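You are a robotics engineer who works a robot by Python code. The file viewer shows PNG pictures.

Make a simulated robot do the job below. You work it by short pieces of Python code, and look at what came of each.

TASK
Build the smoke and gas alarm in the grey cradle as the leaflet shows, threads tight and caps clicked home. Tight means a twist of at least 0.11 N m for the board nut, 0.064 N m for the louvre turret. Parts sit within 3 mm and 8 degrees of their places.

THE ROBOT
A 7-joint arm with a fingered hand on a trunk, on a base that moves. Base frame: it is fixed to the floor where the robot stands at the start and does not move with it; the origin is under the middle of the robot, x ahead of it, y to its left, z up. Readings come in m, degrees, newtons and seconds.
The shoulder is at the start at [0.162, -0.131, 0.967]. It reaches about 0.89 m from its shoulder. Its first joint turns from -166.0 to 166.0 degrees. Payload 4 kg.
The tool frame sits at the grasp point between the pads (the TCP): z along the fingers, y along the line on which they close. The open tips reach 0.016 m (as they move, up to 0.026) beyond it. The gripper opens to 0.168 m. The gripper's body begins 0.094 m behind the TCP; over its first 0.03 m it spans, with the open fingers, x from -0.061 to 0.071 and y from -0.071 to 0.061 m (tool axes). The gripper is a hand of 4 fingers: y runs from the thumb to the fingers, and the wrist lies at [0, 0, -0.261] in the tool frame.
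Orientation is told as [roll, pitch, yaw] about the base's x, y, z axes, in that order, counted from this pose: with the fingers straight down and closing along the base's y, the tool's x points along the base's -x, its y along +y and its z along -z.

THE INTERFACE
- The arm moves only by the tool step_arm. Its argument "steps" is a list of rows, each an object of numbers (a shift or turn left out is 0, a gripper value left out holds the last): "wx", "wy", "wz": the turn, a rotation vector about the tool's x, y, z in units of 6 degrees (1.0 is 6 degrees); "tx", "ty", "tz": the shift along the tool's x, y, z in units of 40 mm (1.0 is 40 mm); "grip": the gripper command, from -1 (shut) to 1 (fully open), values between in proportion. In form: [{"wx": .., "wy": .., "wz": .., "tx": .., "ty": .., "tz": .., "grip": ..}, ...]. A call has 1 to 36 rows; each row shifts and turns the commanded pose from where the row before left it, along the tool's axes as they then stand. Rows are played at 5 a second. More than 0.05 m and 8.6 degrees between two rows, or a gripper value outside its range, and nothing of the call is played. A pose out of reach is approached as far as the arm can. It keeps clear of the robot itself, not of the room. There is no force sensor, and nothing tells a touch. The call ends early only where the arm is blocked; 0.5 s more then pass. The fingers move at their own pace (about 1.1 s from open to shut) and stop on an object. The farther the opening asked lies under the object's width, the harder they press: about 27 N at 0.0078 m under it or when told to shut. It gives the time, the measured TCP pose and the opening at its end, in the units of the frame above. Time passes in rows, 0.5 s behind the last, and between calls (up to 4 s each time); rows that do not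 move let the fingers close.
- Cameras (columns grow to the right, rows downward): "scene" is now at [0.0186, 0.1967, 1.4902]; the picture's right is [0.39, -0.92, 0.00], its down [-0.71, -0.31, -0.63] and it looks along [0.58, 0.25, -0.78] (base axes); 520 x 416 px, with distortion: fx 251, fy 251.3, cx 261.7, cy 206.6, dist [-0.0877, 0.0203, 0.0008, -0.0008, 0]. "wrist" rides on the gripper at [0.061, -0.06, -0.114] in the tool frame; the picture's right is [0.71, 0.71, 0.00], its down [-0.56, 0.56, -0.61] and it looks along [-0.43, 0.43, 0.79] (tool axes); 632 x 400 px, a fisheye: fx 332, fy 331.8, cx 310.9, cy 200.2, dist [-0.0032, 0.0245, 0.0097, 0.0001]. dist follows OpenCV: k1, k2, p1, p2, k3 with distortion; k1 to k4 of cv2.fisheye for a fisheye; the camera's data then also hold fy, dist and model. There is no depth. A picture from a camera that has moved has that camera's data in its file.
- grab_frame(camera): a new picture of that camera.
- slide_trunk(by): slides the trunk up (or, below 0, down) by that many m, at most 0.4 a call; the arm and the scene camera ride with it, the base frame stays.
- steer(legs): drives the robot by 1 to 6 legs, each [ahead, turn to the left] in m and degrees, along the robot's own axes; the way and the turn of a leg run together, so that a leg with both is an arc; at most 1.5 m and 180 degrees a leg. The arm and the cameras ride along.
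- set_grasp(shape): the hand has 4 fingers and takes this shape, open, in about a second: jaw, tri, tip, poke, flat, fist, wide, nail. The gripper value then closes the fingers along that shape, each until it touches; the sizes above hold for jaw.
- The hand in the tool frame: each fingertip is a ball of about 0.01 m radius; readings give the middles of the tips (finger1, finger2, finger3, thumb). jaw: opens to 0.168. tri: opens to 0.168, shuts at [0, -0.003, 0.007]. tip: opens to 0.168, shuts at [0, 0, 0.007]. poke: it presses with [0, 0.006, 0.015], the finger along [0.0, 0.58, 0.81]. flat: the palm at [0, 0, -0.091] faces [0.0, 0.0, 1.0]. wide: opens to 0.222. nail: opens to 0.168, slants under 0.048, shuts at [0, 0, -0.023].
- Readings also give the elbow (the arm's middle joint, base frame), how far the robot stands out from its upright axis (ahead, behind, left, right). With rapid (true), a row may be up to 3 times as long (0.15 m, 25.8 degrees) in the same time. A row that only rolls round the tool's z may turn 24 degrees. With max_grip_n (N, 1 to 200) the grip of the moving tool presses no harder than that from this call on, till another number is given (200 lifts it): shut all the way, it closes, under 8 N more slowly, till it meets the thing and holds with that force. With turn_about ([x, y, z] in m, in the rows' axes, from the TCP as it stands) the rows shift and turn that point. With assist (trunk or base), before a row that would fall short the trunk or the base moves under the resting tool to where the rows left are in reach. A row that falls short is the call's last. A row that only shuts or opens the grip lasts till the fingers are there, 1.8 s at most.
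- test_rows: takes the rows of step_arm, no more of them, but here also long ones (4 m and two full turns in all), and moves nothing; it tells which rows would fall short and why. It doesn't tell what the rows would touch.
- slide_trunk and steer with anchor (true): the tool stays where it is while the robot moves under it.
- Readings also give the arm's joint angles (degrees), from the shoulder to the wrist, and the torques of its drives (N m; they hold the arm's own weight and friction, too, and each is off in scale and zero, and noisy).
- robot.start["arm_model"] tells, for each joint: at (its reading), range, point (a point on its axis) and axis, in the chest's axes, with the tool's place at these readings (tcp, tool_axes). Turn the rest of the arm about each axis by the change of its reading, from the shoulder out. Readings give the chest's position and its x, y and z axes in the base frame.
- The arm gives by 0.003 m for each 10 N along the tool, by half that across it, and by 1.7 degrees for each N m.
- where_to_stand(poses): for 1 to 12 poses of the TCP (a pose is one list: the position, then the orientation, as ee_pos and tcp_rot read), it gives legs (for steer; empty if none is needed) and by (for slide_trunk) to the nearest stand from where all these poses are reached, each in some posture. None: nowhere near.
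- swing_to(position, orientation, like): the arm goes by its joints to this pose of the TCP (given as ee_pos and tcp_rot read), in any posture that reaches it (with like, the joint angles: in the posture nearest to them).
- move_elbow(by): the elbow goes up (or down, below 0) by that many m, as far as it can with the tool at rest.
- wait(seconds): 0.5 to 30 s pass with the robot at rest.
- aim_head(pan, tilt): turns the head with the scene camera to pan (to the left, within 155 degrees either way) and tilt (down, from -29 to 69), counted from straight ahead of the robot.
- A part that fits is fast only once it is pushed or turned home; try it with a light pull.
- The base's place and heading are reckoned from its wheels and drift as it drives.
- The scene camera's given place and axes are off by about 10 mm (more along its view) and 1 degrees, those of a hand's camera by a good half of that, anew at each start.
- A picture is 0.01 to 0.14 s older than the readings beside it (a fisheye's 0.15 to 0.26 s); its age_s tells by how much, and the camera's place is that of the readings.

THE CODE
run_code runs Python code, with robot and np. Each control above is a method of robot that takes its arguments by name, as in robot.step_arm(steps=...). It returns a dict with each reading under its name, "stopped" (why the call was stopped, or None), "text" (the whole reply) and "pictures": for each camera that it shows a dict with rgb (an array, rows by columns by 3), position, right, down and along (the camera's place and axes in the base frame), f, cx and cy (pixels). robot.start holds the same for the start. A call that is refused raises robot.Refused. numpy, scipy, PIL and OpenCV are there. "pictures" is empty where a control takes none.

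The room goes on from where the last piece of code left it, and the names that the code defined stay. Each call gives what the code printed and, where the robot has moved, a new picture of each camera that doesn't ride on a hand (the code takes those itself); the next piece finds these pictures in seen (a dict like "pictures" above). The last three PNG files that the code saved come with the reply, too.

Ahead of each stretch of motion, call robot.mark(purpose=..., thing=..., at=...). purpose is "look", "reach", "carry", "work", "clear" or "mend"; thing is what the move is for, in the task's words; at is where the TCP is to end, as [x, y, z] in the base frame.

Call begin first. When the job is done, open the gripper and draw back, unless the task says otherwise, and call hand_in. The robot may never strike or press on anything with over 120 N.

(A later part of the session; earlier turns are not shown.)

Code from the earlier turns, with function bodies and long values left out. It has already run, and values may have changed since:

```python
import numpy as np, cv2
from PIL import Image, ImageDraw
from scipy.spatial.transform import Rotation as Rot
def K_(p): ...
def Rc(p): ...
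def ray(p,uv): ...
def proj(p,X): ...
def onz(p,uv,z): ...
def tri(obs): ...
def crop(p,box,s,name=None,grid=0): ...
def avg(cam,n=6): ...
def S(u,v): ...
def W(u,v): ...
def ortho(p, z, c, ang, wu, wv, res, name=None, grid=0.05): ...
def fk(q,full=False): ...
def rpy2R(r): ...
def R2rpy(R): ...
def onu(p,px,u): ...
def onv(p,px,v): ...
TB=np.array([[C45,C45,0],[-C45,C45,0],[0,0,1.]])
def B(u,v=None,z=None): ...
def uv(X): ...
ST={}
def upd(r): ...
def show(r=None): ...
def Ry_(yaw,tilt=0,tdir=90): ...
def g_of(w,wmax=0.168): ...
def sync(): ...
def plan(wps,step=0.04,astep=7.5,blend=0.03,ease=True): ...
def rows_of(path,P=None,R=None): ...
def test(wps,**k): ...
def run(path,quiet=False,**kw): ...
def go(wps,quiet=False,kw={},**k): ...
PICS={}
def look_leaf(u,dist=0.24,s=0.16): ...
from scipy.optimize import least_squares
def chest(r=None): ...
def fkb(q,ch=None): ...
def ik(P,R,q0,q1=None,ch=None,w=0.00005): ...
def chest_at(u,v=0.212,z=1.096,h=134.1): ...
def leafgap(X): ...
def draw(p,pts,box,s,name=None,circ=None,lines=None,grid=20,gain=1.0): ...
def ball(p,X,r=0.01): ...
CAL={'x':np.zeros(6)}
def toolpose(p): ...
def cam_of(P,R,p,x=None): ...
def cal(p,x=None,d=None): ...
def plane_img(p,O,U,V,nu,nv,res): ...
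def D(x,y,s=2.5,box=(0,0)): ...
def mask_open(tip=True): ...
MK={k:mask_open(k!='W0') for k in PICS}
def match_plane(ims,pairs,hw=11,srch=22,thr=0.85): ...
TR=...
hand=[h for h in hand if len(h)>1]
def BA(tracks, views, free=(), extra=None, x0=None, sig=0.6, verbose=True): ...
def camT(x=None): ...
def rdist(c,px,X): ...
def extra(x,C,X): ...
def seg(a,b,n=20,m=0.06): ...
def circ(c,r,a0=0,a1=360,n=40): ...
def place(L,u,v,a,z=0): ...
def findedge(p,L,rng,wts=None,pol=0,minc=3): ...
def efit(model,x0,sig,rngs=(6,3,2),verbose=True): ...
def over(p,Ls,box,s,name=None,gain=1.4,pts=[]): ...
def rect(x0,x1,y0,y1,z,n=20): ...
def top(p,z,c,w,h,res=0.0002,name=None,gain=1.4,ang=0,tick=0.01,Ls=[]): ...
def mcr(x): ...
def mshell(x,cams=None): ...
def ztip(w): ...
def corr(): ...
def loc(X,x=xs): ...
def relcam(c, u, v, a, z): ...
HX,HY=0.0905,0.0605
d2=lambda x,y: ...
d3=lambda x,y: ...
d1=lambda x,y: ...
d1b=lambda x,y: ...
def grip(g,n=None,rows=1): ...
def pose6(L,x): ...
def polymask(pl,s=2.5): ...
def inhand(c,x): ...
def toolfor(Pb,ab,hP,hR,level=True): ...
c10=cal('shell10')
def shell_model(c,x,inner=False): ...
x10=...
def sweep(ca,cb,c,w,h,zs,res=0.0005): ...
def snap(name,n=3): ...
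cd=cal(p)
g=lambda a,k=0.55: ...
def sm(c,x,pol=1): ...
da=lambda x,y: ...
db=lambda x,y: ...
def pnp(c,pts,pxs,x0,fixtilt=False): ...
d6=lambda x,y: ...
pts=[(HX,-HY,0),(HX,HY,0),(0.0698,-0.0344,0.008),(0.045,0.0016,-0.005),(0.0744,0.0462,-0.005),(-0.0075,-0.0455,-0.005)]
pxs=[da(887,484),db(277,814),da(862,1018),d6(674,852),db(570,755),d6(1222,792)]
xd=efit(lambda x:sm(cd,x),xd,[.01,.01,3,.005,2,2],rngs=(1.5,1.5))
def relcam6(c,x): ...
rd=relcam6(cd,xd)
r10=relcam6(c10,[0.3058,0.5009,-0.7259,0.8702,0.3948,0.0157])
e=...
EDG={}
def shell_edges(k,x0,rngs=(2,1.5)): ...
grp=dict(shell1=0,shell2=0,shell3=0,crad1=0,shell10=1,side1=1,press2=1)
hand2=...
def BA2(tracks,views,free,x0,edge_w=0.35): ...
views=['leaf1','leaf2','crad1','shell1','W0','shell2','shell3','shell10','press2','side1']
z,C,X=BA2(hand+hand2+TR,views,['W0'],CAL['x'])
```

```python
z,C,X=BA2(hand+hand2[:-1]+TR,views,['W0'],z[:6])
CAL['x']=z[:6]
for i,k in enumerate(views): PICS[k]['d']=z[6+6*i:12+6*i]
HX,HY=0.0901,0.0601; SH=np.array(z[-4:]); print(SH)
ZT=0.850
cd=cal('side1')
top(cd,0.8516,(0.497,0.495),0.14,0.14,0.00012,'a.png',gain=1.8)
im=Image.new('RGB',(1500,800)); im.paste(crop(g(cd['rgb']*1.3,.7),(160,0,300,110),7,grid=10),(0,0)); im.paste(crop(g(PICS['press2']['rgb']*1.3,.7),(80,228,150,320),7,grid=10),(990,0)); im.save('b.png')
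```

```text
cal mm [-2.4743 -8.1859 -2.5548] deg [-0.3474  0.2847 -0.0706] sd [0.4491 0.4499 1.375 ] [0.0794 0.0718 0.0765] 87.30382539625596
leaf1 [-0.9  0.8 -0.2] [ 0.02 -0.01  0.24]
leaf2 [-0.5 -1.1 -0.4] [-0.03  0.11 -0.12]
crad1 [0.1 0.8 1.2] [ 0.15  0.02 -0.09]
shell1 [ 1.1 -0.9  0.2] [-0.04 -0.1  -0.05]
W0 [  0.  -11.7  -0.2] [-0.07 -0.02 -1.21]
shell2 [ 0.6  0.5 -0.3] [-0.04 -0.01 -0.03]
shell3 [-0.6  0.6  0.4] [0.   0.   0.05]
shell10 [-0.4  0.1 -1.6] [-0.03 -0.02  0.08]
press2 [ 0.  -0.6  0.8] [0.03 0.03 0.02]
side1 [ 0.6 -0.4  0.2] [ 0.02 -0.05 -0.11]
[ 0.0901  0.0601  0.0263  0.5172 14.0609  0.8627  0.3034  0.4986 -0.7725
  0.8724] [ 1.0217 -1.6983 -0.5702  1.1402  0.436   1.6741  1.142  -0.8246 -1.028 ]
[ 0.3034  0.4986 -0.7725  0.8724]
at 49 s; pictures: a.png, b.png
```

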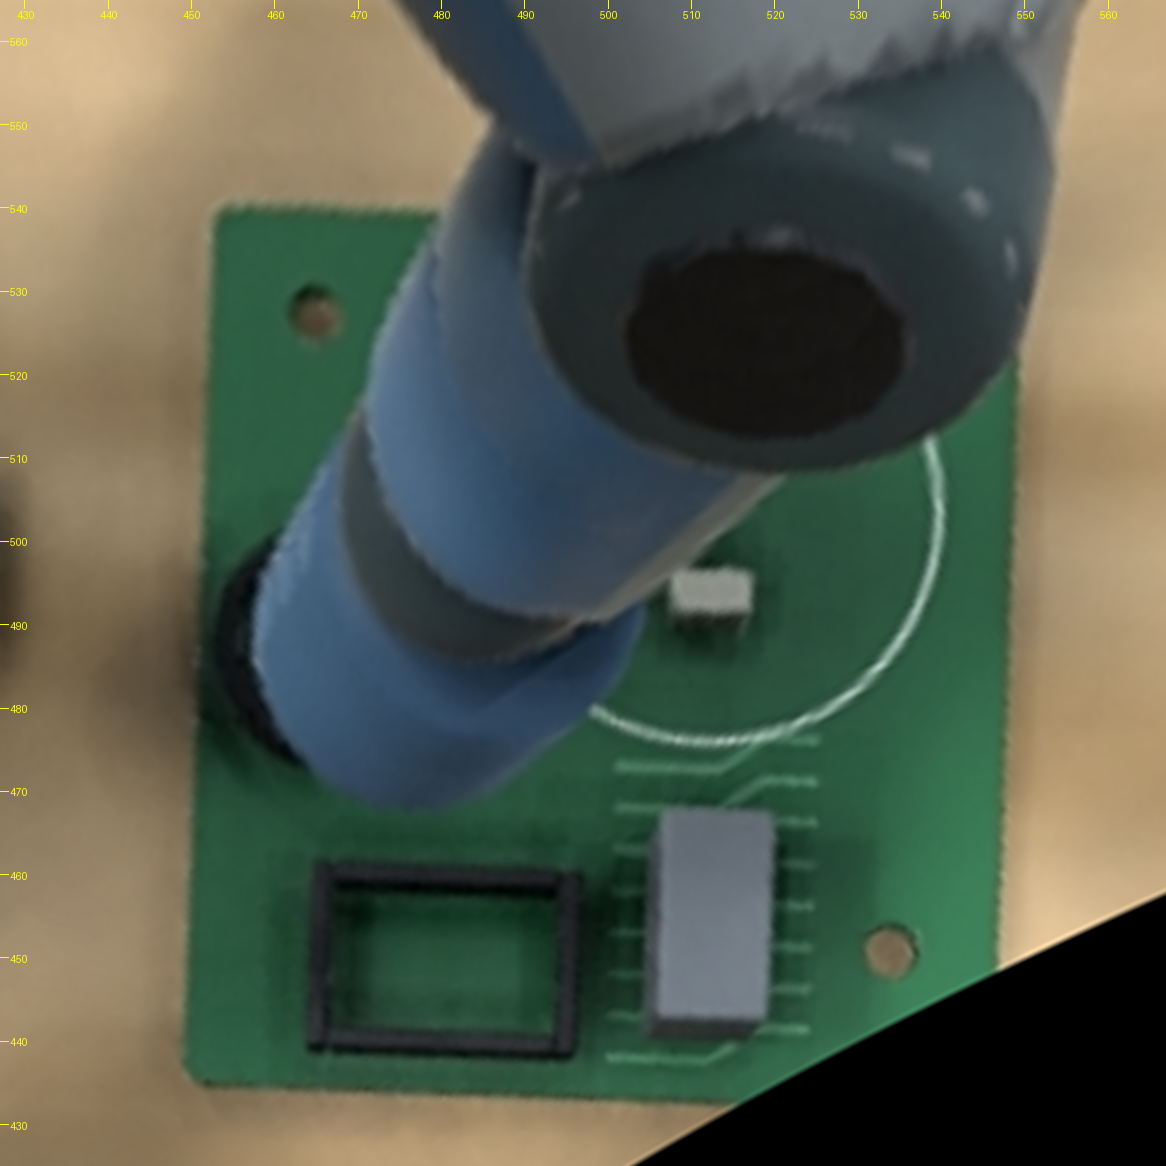

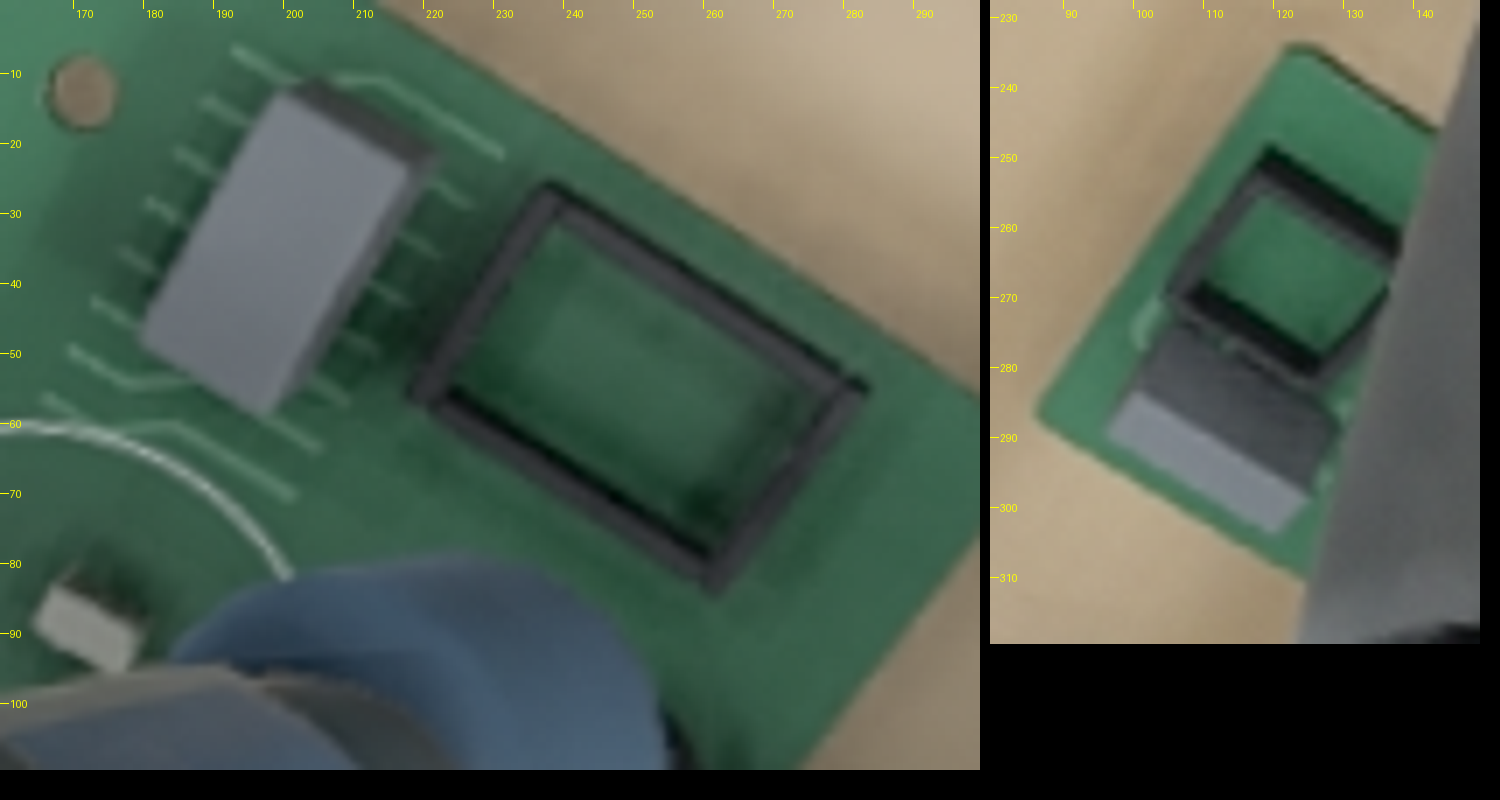

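```python
cp2=cal('press2')
for a,b in [((410,172),(1141-990,388)),((289,93),(1106-990,433)),((264,418),(1313-990,495)),((139,336),(1275-990,535))]:
    X,e=tri([(cd,D(*a,7,(160,0))),(cp2,D(*b,7,(80,228)))]);print(uv(X),e)
robot.mark(purpose='reach',thing='circuit board',at=list(B(0.511,0.4525,0.872)))
r=upd(robot.set_grasp(shape='tip')); ST['g']=1.0
wps=[dict(P=B(0.511,0.4525,0.905),R=Ry_(-47),g=g_of(0.044),astep=8)]
test(wps)
```

```text
[0.5042 0.44   0.8624] [0.0004, 0.0004]
[0.5154 0.4391 0.8638] [0.0002, 0.0002]
[0.5048 0.4631 0.8632] [0.0005, 0.0005]
[0.5171 0.4623 0.8637] [0.0002, 0.0002]
13 rows: every row is in reach
fingertips at the last pose, as now bent (base frame): [[0.602, 0.045, 0.914], [0.75, 0.022, 0.899], [0.763, -0.127, 0.913], [0.614, -0.105, 0.899]]
at 50 s; pictures: scene
```

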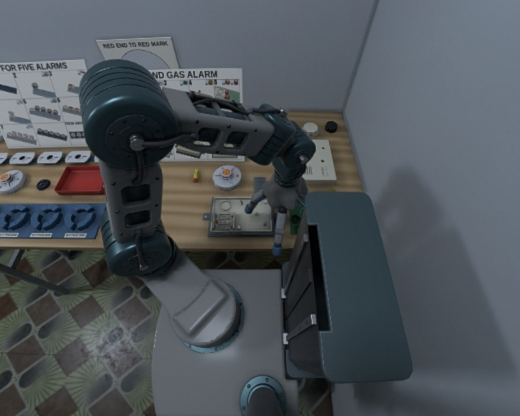

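```python
go(wps)
p=snap('board1',3); cb=cal(p); r=upd(robot.wait(seconds=0.5)) if False else None
print(ST['r']['fingertips'])
crop(p['rgb']*1.5,(0,0,632,400),2.5,'a.png')
top(cb,0.8516,(0.497,0.49),0.14,0.14,0.00012,'b.png',gain=1.8)
```

```text
t 53.5 uvz [0.5116 0.4523 0.9063] rot [0.1, 0.0, -47.0] w 0.0452 tip stop None
  q [57.8, 104.4, 22.3, 108.5, -0.1, 49.1, -71.1] tq [0.69, 0.22, -13.45, -4.48, -0.04, 0.1, -0.04] chestz 1.0982 base [0.299  0.2005] 134.1
  err uvz mm [ 0.6 -0.2  1.3] deg [ 0.1 -0.  -0. ]
[[0.1231, -0.0007, -0.0126], [0.0003, 0.027, 0.0064], [-0.1223, -0.0002, -0.012], [0.0001, -0.0292, 0.0058]]
at 53 s; pictures: scene, a.png, b.png
```

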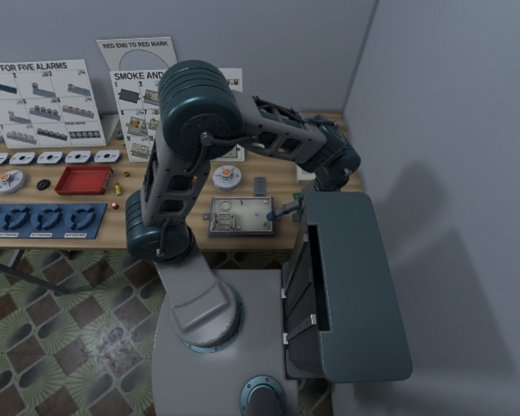

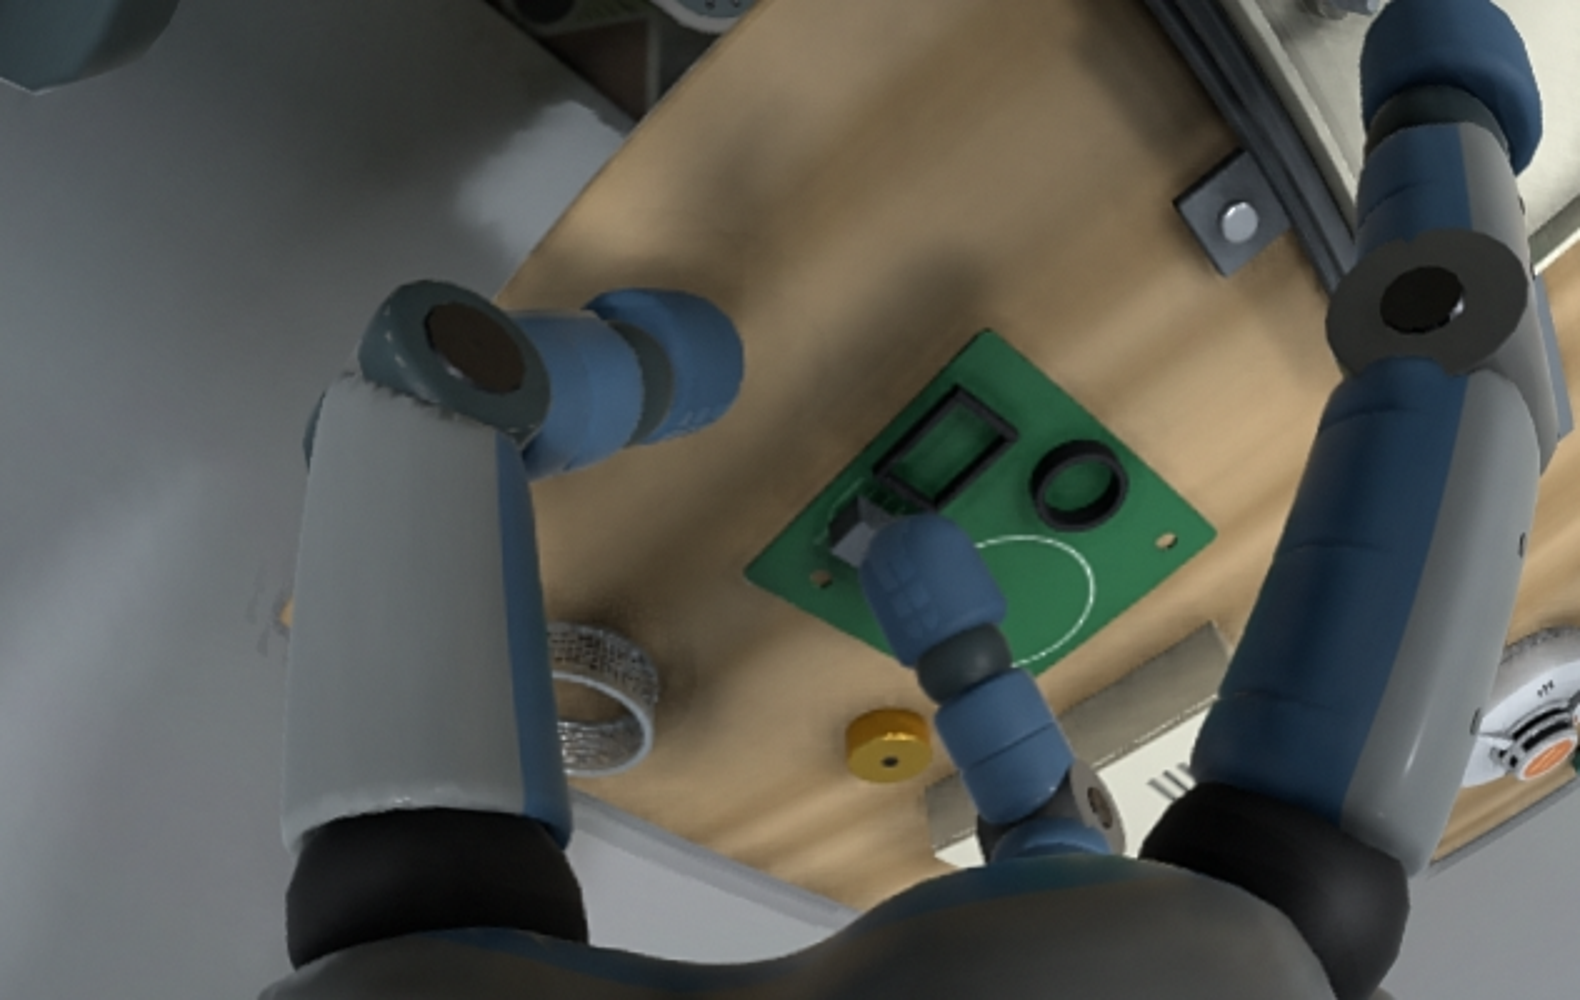

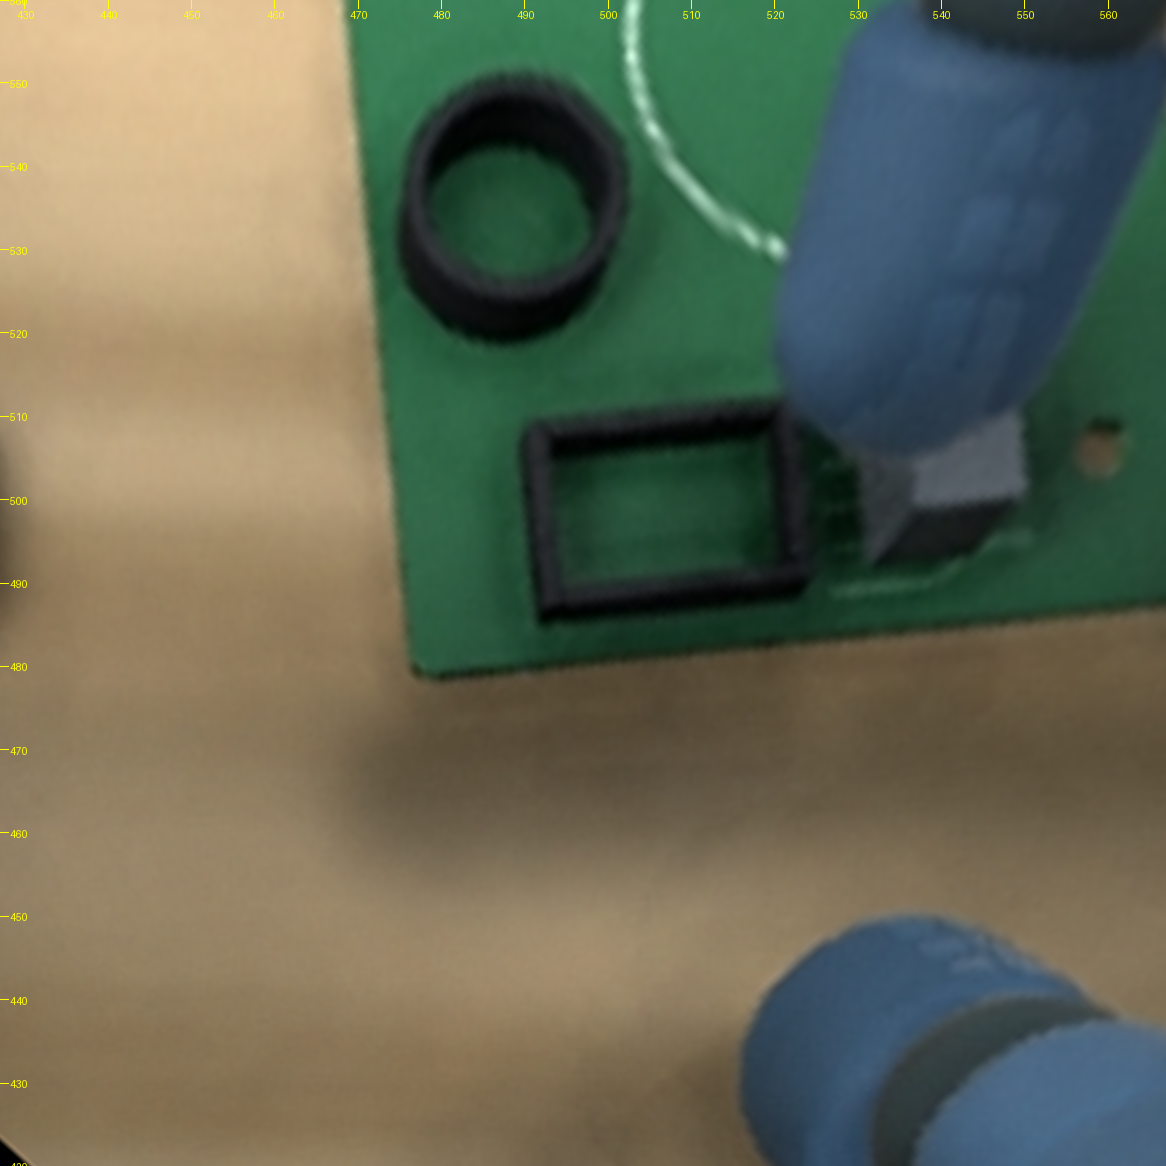

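```python
print('screw',uv(onz(cb,D(1240,222),0.857)),'was 0.4157 0.4971')
print('sounder',uv(onz(cb,D(890,761),0.862)),uv(onz(cd,D(96,345),0.862)))
print('edge',uv(onz(cb,[D(765,10),D(520,272)],0.85)),uv(onz(cd,[D(900,15),D(1110,205)],0.85)))
print(uv(p['position']),uv(cb['position']),p['age_s'])
S6=avg('scene',4); crop(S6,(250,130,380,260),8,'a.png')
```

```text
screw [0.4143 0.4973 0.857 ] was 0.4157 0.4971
sounder [0.5979 0.578  0.862 ] [0.5975 0.5772 0.862 ]
edge [[0.4603 0.3936 0.85  ]
 [0.5393 0.3907 0.85  ]] [[0.4464 0.3908 0.85  ]
 [0.3763 0.3935 0.85  ]]
[0.4476 0.3937 1.02  ] [0.4504 0.3859 1.0225] 0.233
at 53 s; pictures: a.png
```

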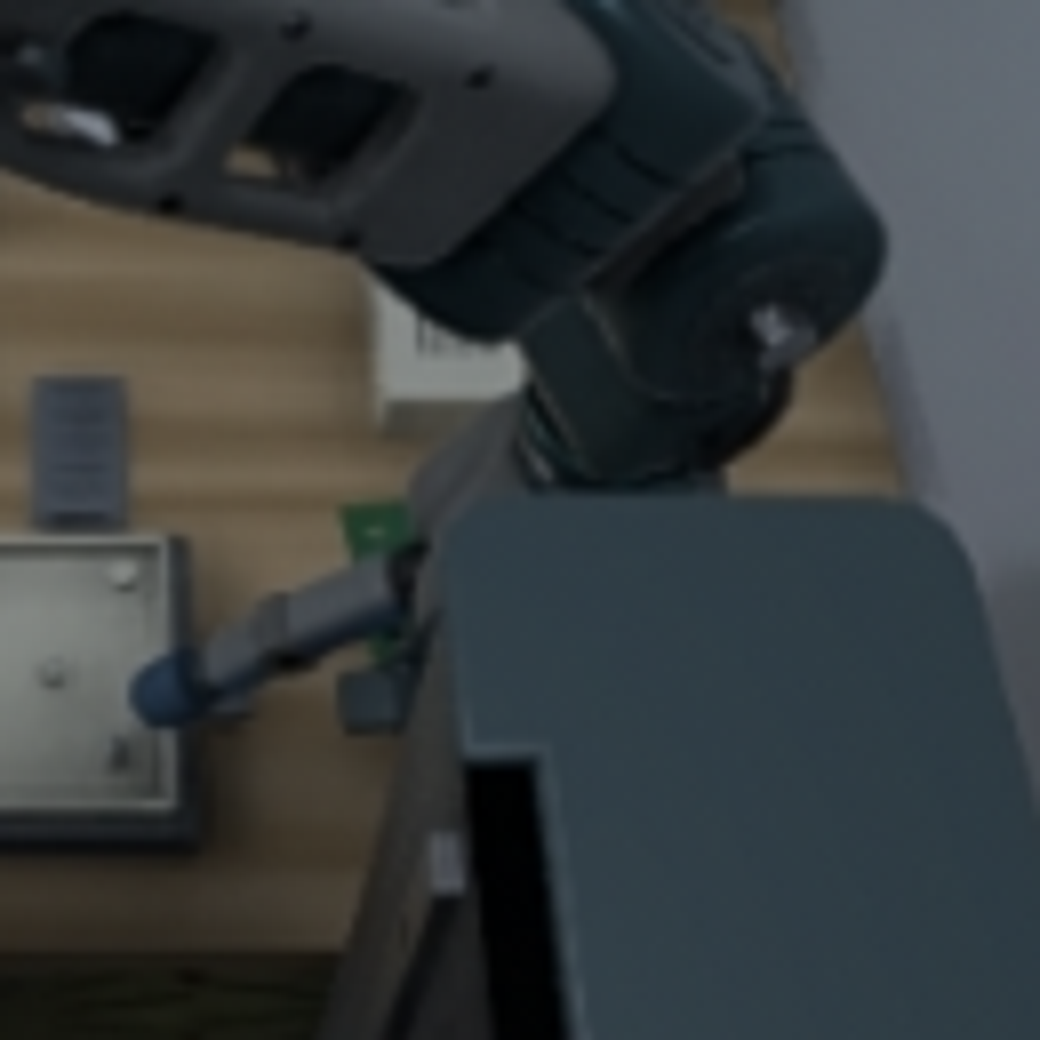

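```python
WG=dict(wts=[-1,0.8,0.2])
def bm(c,x,hx=None,hy=None):
    hx=hx or BX;hy=hy or BY
    return [(c,pose6(L,x),dict(wts=[-1,0.8,0.2],pol=0)) for L in rect(-hx,hx,-hy,hy,0,30)]
cb['mask']=polymask([[(860,510),(980,510),(1130,860),(980,860),(860,600)]])
def mb(x): return bm(cd,[x[0],x[1],x[2],x[6],0,0],x[7],x[8])+bm(cb,[x[3],x[4],x[5],x[6],0,0],x[7],x[8])
xb=efit(mb,[0.499,0.4863,-2,0.5205,0.535,4.4,0.8516,0.0485,0.0525],[.005,.005,2,.005,.005,2,0,.003,.003],rngs=(4,2,1.5))
BX,BY=xb[7:9]
rb=relcam(cd,*xb[:3],0.8516); rb2=relcam(cb,*xb[3:6],0.8516)
im=Image.new('RGB',(1540,820)); im.paste(top(rb,0,(0,0),0.11,0.115,0.000143,gain=1.8),(0,0)); im.paste(top(rb2,0,(0,0),0.11,0.115,0.000143,gain=1.8),(770,0)); im.save('a.png')
for X in [[0.5042,0.44,0.8632],[0.5171,0.4623,0.8632]]: print(place(np.array(X)-[xb[0],xb[1],0.8516],0,0,-xb[2]))
```

```text
fit [ 0.4994  0.4864 -2.041   0.5197  0.5364  5.7435  0.8516  0.0486  0.0533] n 171 med 0.1 inl 0.96
[ 0.0064 -0.0462  0.0116]
[ 0.0185 -0.0234  0.0116]
at 53 s; pictures: a.png
```

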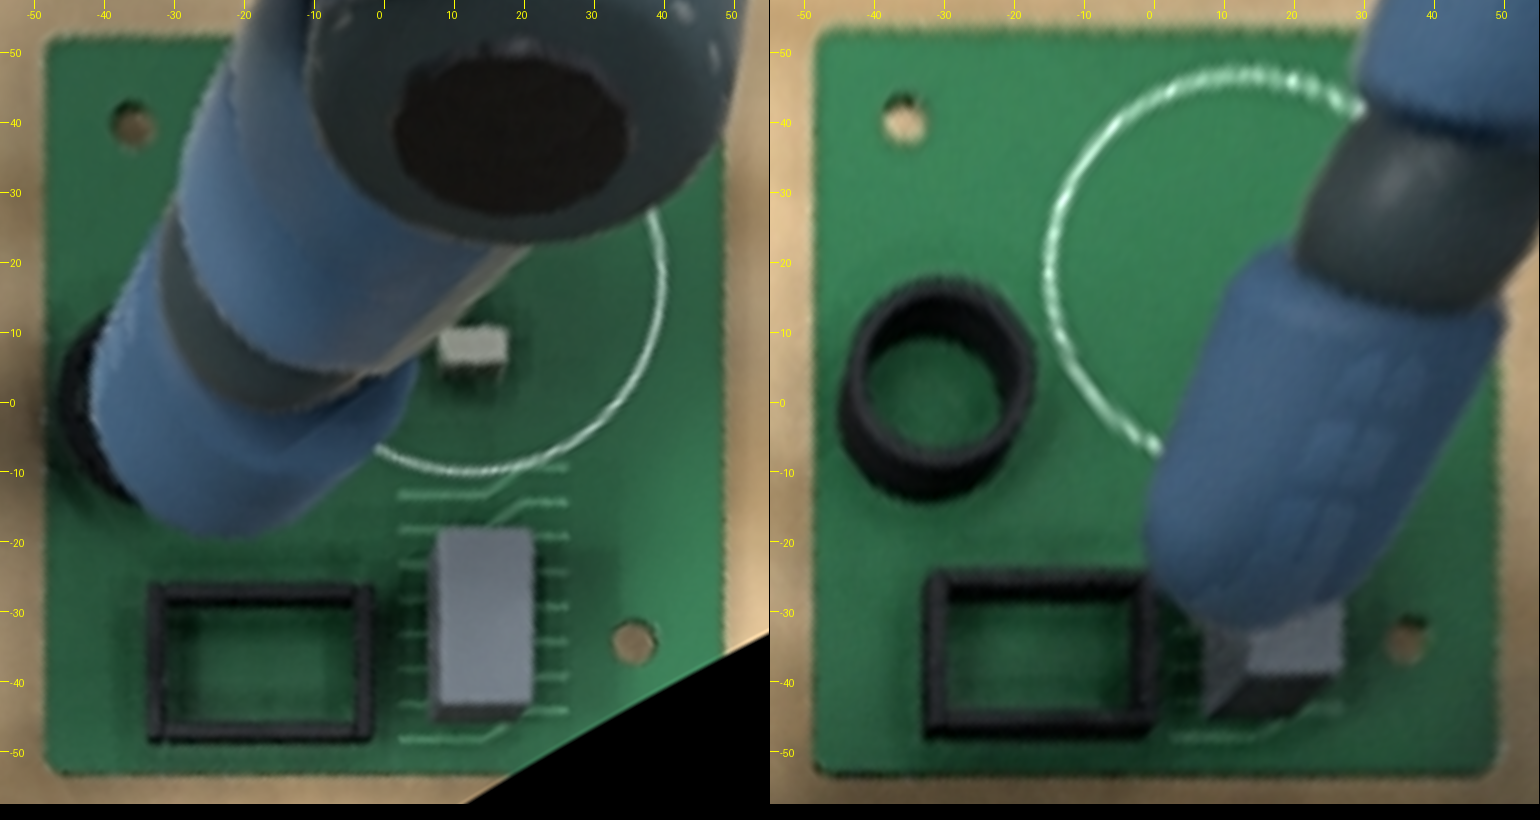

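```python
G=place([0.0128,-0.0337,0],*xb[3:6])
cP=B(G[0],G[1],0)+corr()*[1,1,0]
go([dict(P=cP+[0,0,0.888],R=Ry_(-45+xb[5]),g=g_of(0.038),step=0.025),dict(P=cP+[0,0,0.8697],step=0.012)])
print(ST['r']['fingertips'])
p=snap('board2',3); c=cal(p)
MB=polymask([[(280,1000),(290,400),(380,270),(780,280),(780,450),(560,480),(590,1000)],[(830,490),(990,490),(1130,860),(980,860),(830,600)],[(1340,0),(1560,0),(1470,1000),(1140,1000),(1200,700),(1320,300)]]); c['mask']=MB
x=efit(lambda x:bm(c,x),[*xb[3:6],0.8516,0,0],[.005,.005,2,.002,0,0],rngs=(3,2,1.5)); print(place([0.0128,-0.0337,0],*x[:3]),uv(c['tP']))
over(c,[L for _,L,_ in bm(c,x)],(100,50,560,380),3.3,'a.png')
```

```text
t 55.2 uvz [0.5361 0.505  0.8702] rot [0.1, -0.1, -39.2] w 0.0388 tip stop None
  q [60.8, 95.7, 32.3, 100.6, -0.1, 46.9, -73.0] tq [-0.28, 0.04, -14.97, -4.41, -0.03, -0.04, -0.01] chestz 1.0982 base [0.299  0.2005] 134.1
  err uvz mm [0.9 0.7 0.5] deg [ 0.11 -0.09  0.06]
[[0.1242, 0.0002, -0.0128], [-0.0006, 0.0276, 0.0059], [-0.1246, -0.0006, -0.012], [0.0, -0.0287, 0.0071]]
fit [0.5206 0.5364 5.8031 0.8514 0.     0.    ] n 87 med 0.21 inl 1.0
[0.5367 0.5042 0.    ] [0.5359 0.5044 0.8702]
at 55 s; pictures: scene, a.png
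```

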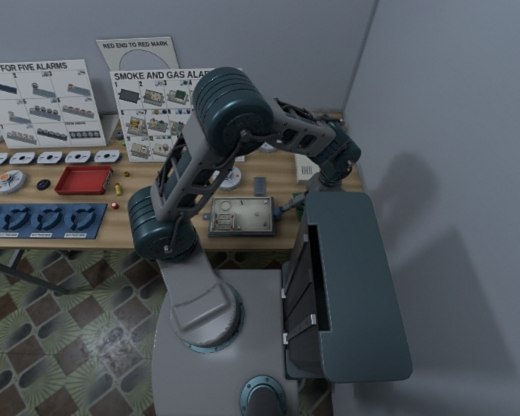

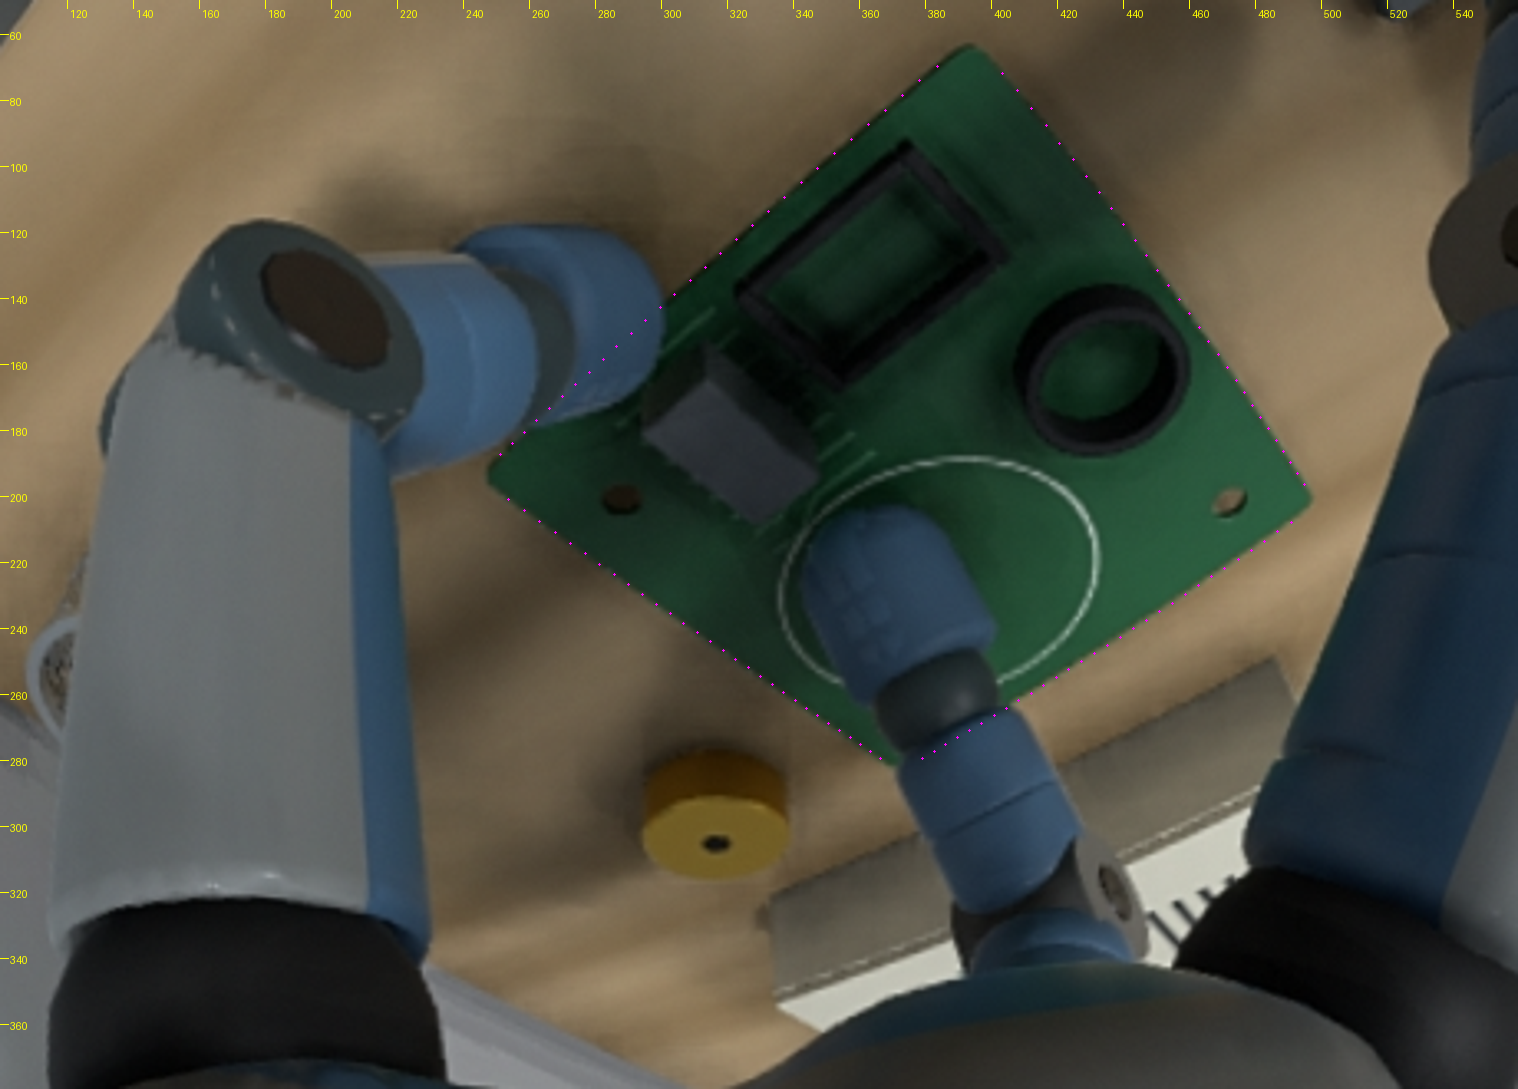

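```python
cb2=c; c5=cal('shell5'); cp2=cal('press2')
im=Image.new('RGB',(1500,1000))
for i,cm in enumerate((cb,cb2,cd,cp2,cal('crad1'),cal('shell6'))):
    im.paste(top(cm,0.872,(0.65,0.49),0.1,0.1,0.0002,gain=1.8),(500*(i%3),500*(i//3)))
im.save('a.png'); print(uv(cb2['tP']+cb2['tR']@np.array([-0.1246,0,-0.012])))
```

```text
[0.6598 0.5168 0.8824]
at 55 s; pictures: a.png
```

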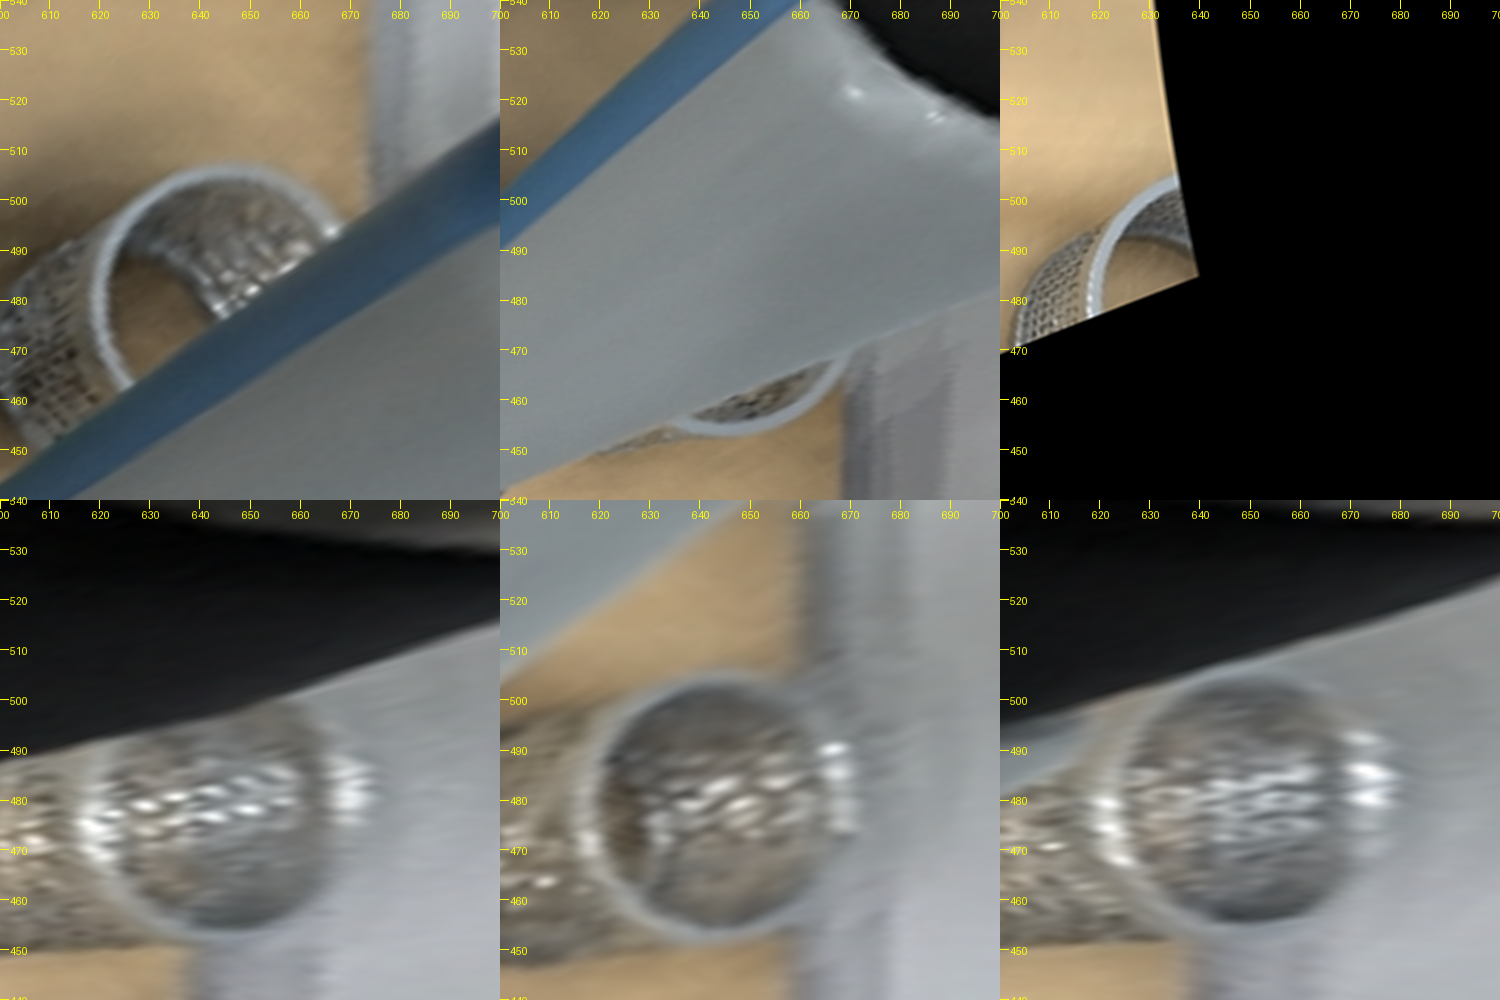

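```python
robot.mark(purpose='reach',thing='circuit board',at=list(ST['P']))
run([(ST['cP'],ST['cR'],g_of(0.030)),(ST['cP'],ST['cR'],g_of(0.022)),(ST['cP'],ST['cR'],g_of(0.015))])
print(ST['r']['fingertips'])
robot.mark(purpose='carry',thing='circuit board',at=list(B(0.349,0.464,0.888)))
go(dict(P=ST['cP']+[0,0,0.03],step=0.012))
print(ST['r']['fingertips'])
p=snap('board3',3); c=cal(p); c['mask']=MB
x=efit(lambda x:bm(c,x),[*x[:3],0.8816,0,0],[.005,.005,2,.003,3,3],rngs=(5,3,2,1.5)); hP,hR=inhand(c,x); print(hP,hR)
over(c,[L for _,L,_ in bm(c,x)],(100,50,560,380),3.3,'a.png')
```

```text
t 57.0 uvz [0.5355 0.5051 0.8705] rot [0.1, -0.1, -39.2] w 0.0281 tip stop None
  q [60.8, 95.7, 32.2, 100.6, -0.1, 47.1, -73.0] tq [0.19, -0.33, -13.84, -4.0, 0.03, 0.08, 0.02] chestz 1.0982 base [0.299  0.2005] 134.1
  err uvz mm [0.3 0.8 0.8] deg [ 0.11 -0.09  0.06]
[[0.1187, -0.0002, -0.0078], [-0.0003, 0.0187, 0.0038], [-0.1198, 0.0003, -0.0097], [-0.0005, -0.0196, 0.0042]]
t 58.3 uvz [0.5358 0.5052 0.8997] rot [0.1, -0.1, -39.2] w 0.0174 tip stop None
  q [61.0, 95.4, 28.5, 99.9, -0.1, 51.5, -72.9] tq [0.6, -0.56, -13.95, -5.03, 0.11, 0.15, 0.03] chestz 1.0982 base [0.299  0.2005] 134.1
  err uvz mm [0.6 0.9 0. ] deg [ 0.11 -0.09  0.06]
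[[0.122, 0.0006, -0.0113], [0.0005, 0.01, 0.0046], [-0.1229, 0.0003, -0.012], [0.0002, -0.0148, 0.0048]]
fit [ 0.5209  0.534   5.5841  0.882  -3.1221  5.2356] n 43 med 0.09 inl 1.0
[0.0113 0.0306 0.0188] [[-0.9955  0.0034 -0.0942]
 [-0.0019  0.9984  0.0562]
 [ 0.0942  0.0561 -0.994 ]]
at 58 s; pictures: scene, a.png
```

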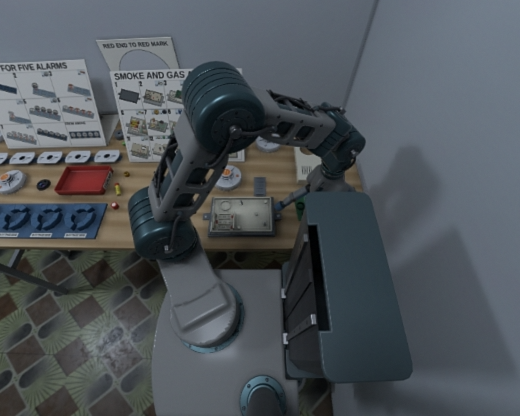

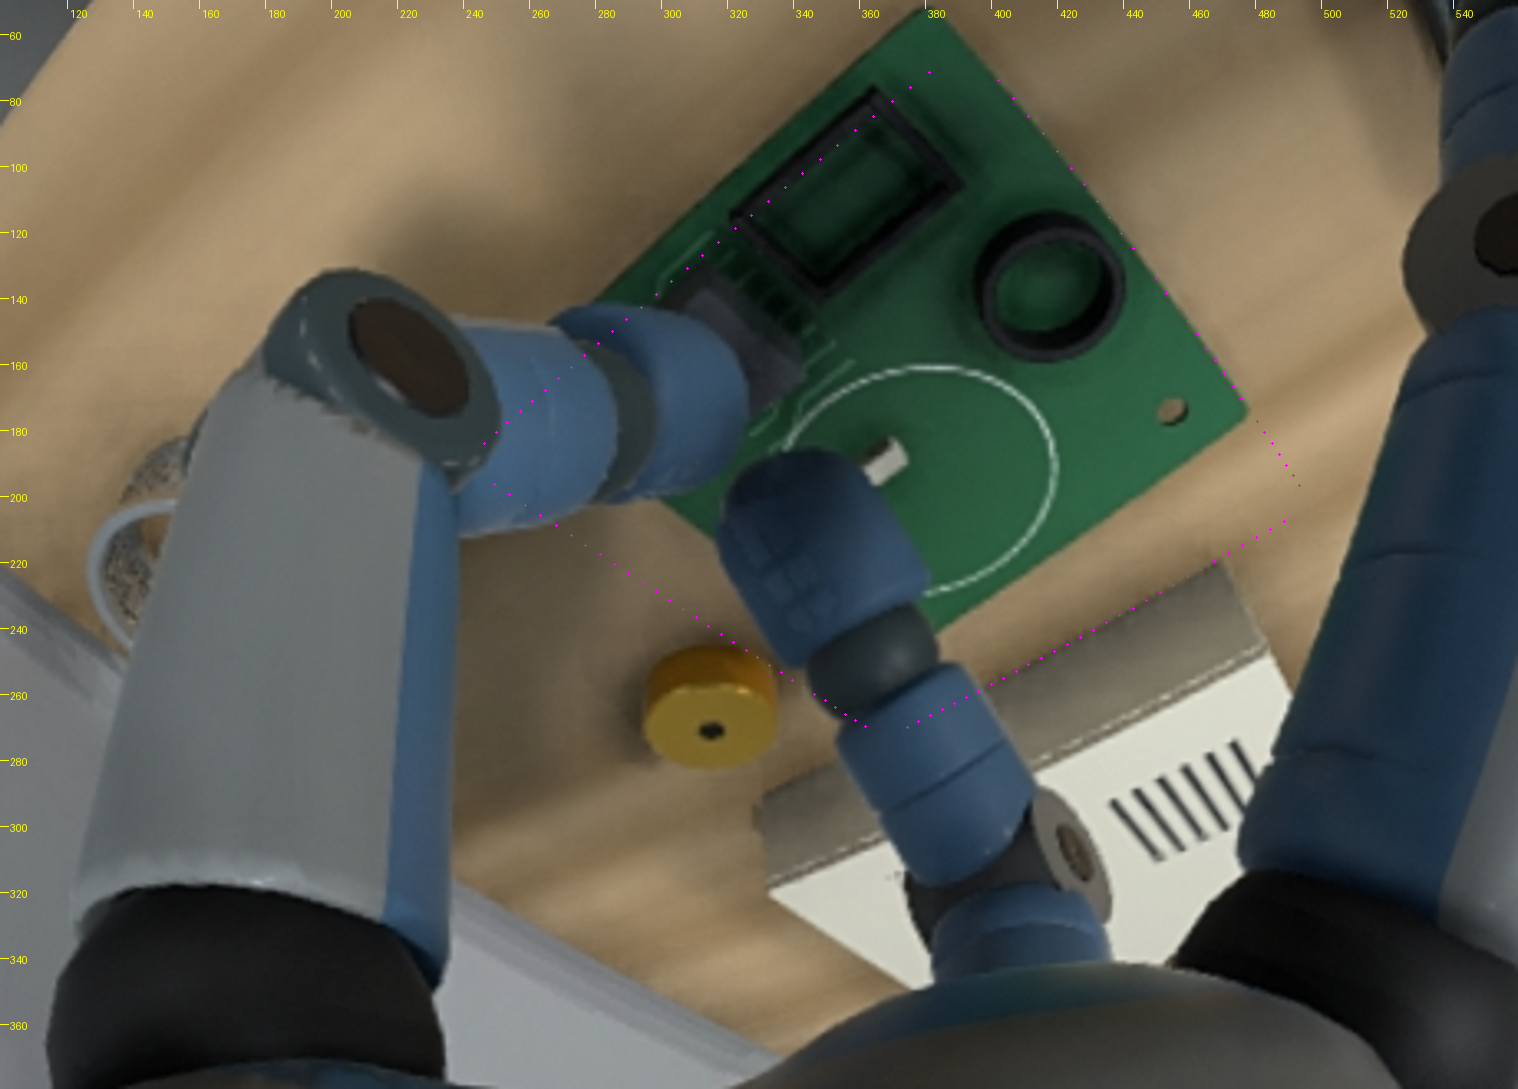

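```python
robot.mark(purpose='mend',thing='circuit board',at=list(B(0.536,0.504,0.85)))
r=upd(robot.set_grasp(shape='nail')); ST['g']=1.0; print(r['fingertips'],r['grip_width'])
grip(g_of(0.036))
p=snap('nail1',3); c=cal(p); c['mask']=MB
x=efit(lambda x:bm(c,x),[0.5206,0.5364,5.8,0.8514,0,0],[.005,.005,2,.002,0,0],rngs=(5,3,2,1.5))
T=c['tP']+p['tips']@c['tR'].T
draw(c,T,(0,0,632,400),2.5,'a.png',lines=[ball(c,t) for t in T],gain=1.6)
```

```text
[[0.1246, 0.0001, -0.0124], [-0.0003, 0.0903, 0.0079], [-0.1248, -0.0002, -0.0136], [0.0006, -0.0928, 0.0065]] 0.1676
t 62.0 uvz [0.5358 0.5052 0.8996] rot [0.1, -0.1, -39.2] w 0.0353 nail stop None
  q [61.0, 95.4, 28.5, 99.9, -0.1, 51.5, -72.9] tq [0.04, -0.1, -14.41, -5.05, 0.05, 0.04, 0.01] chestz 1.0982 base [0.299  0.2005] 134.1
  tips [[0.1232, -0.0004, -0.0126], [-0.0003, 0.0265, -0.0243], [-0.123, 0.0002, -0.0121], [-0.0002, -0.0273, -0.0221]]
fit [0.5204 0.5383 5.9471 0.8508 0.     0.    ] n 74 med 0.1 inl 0.96
at 62 s; pictures: scene, a.png
```

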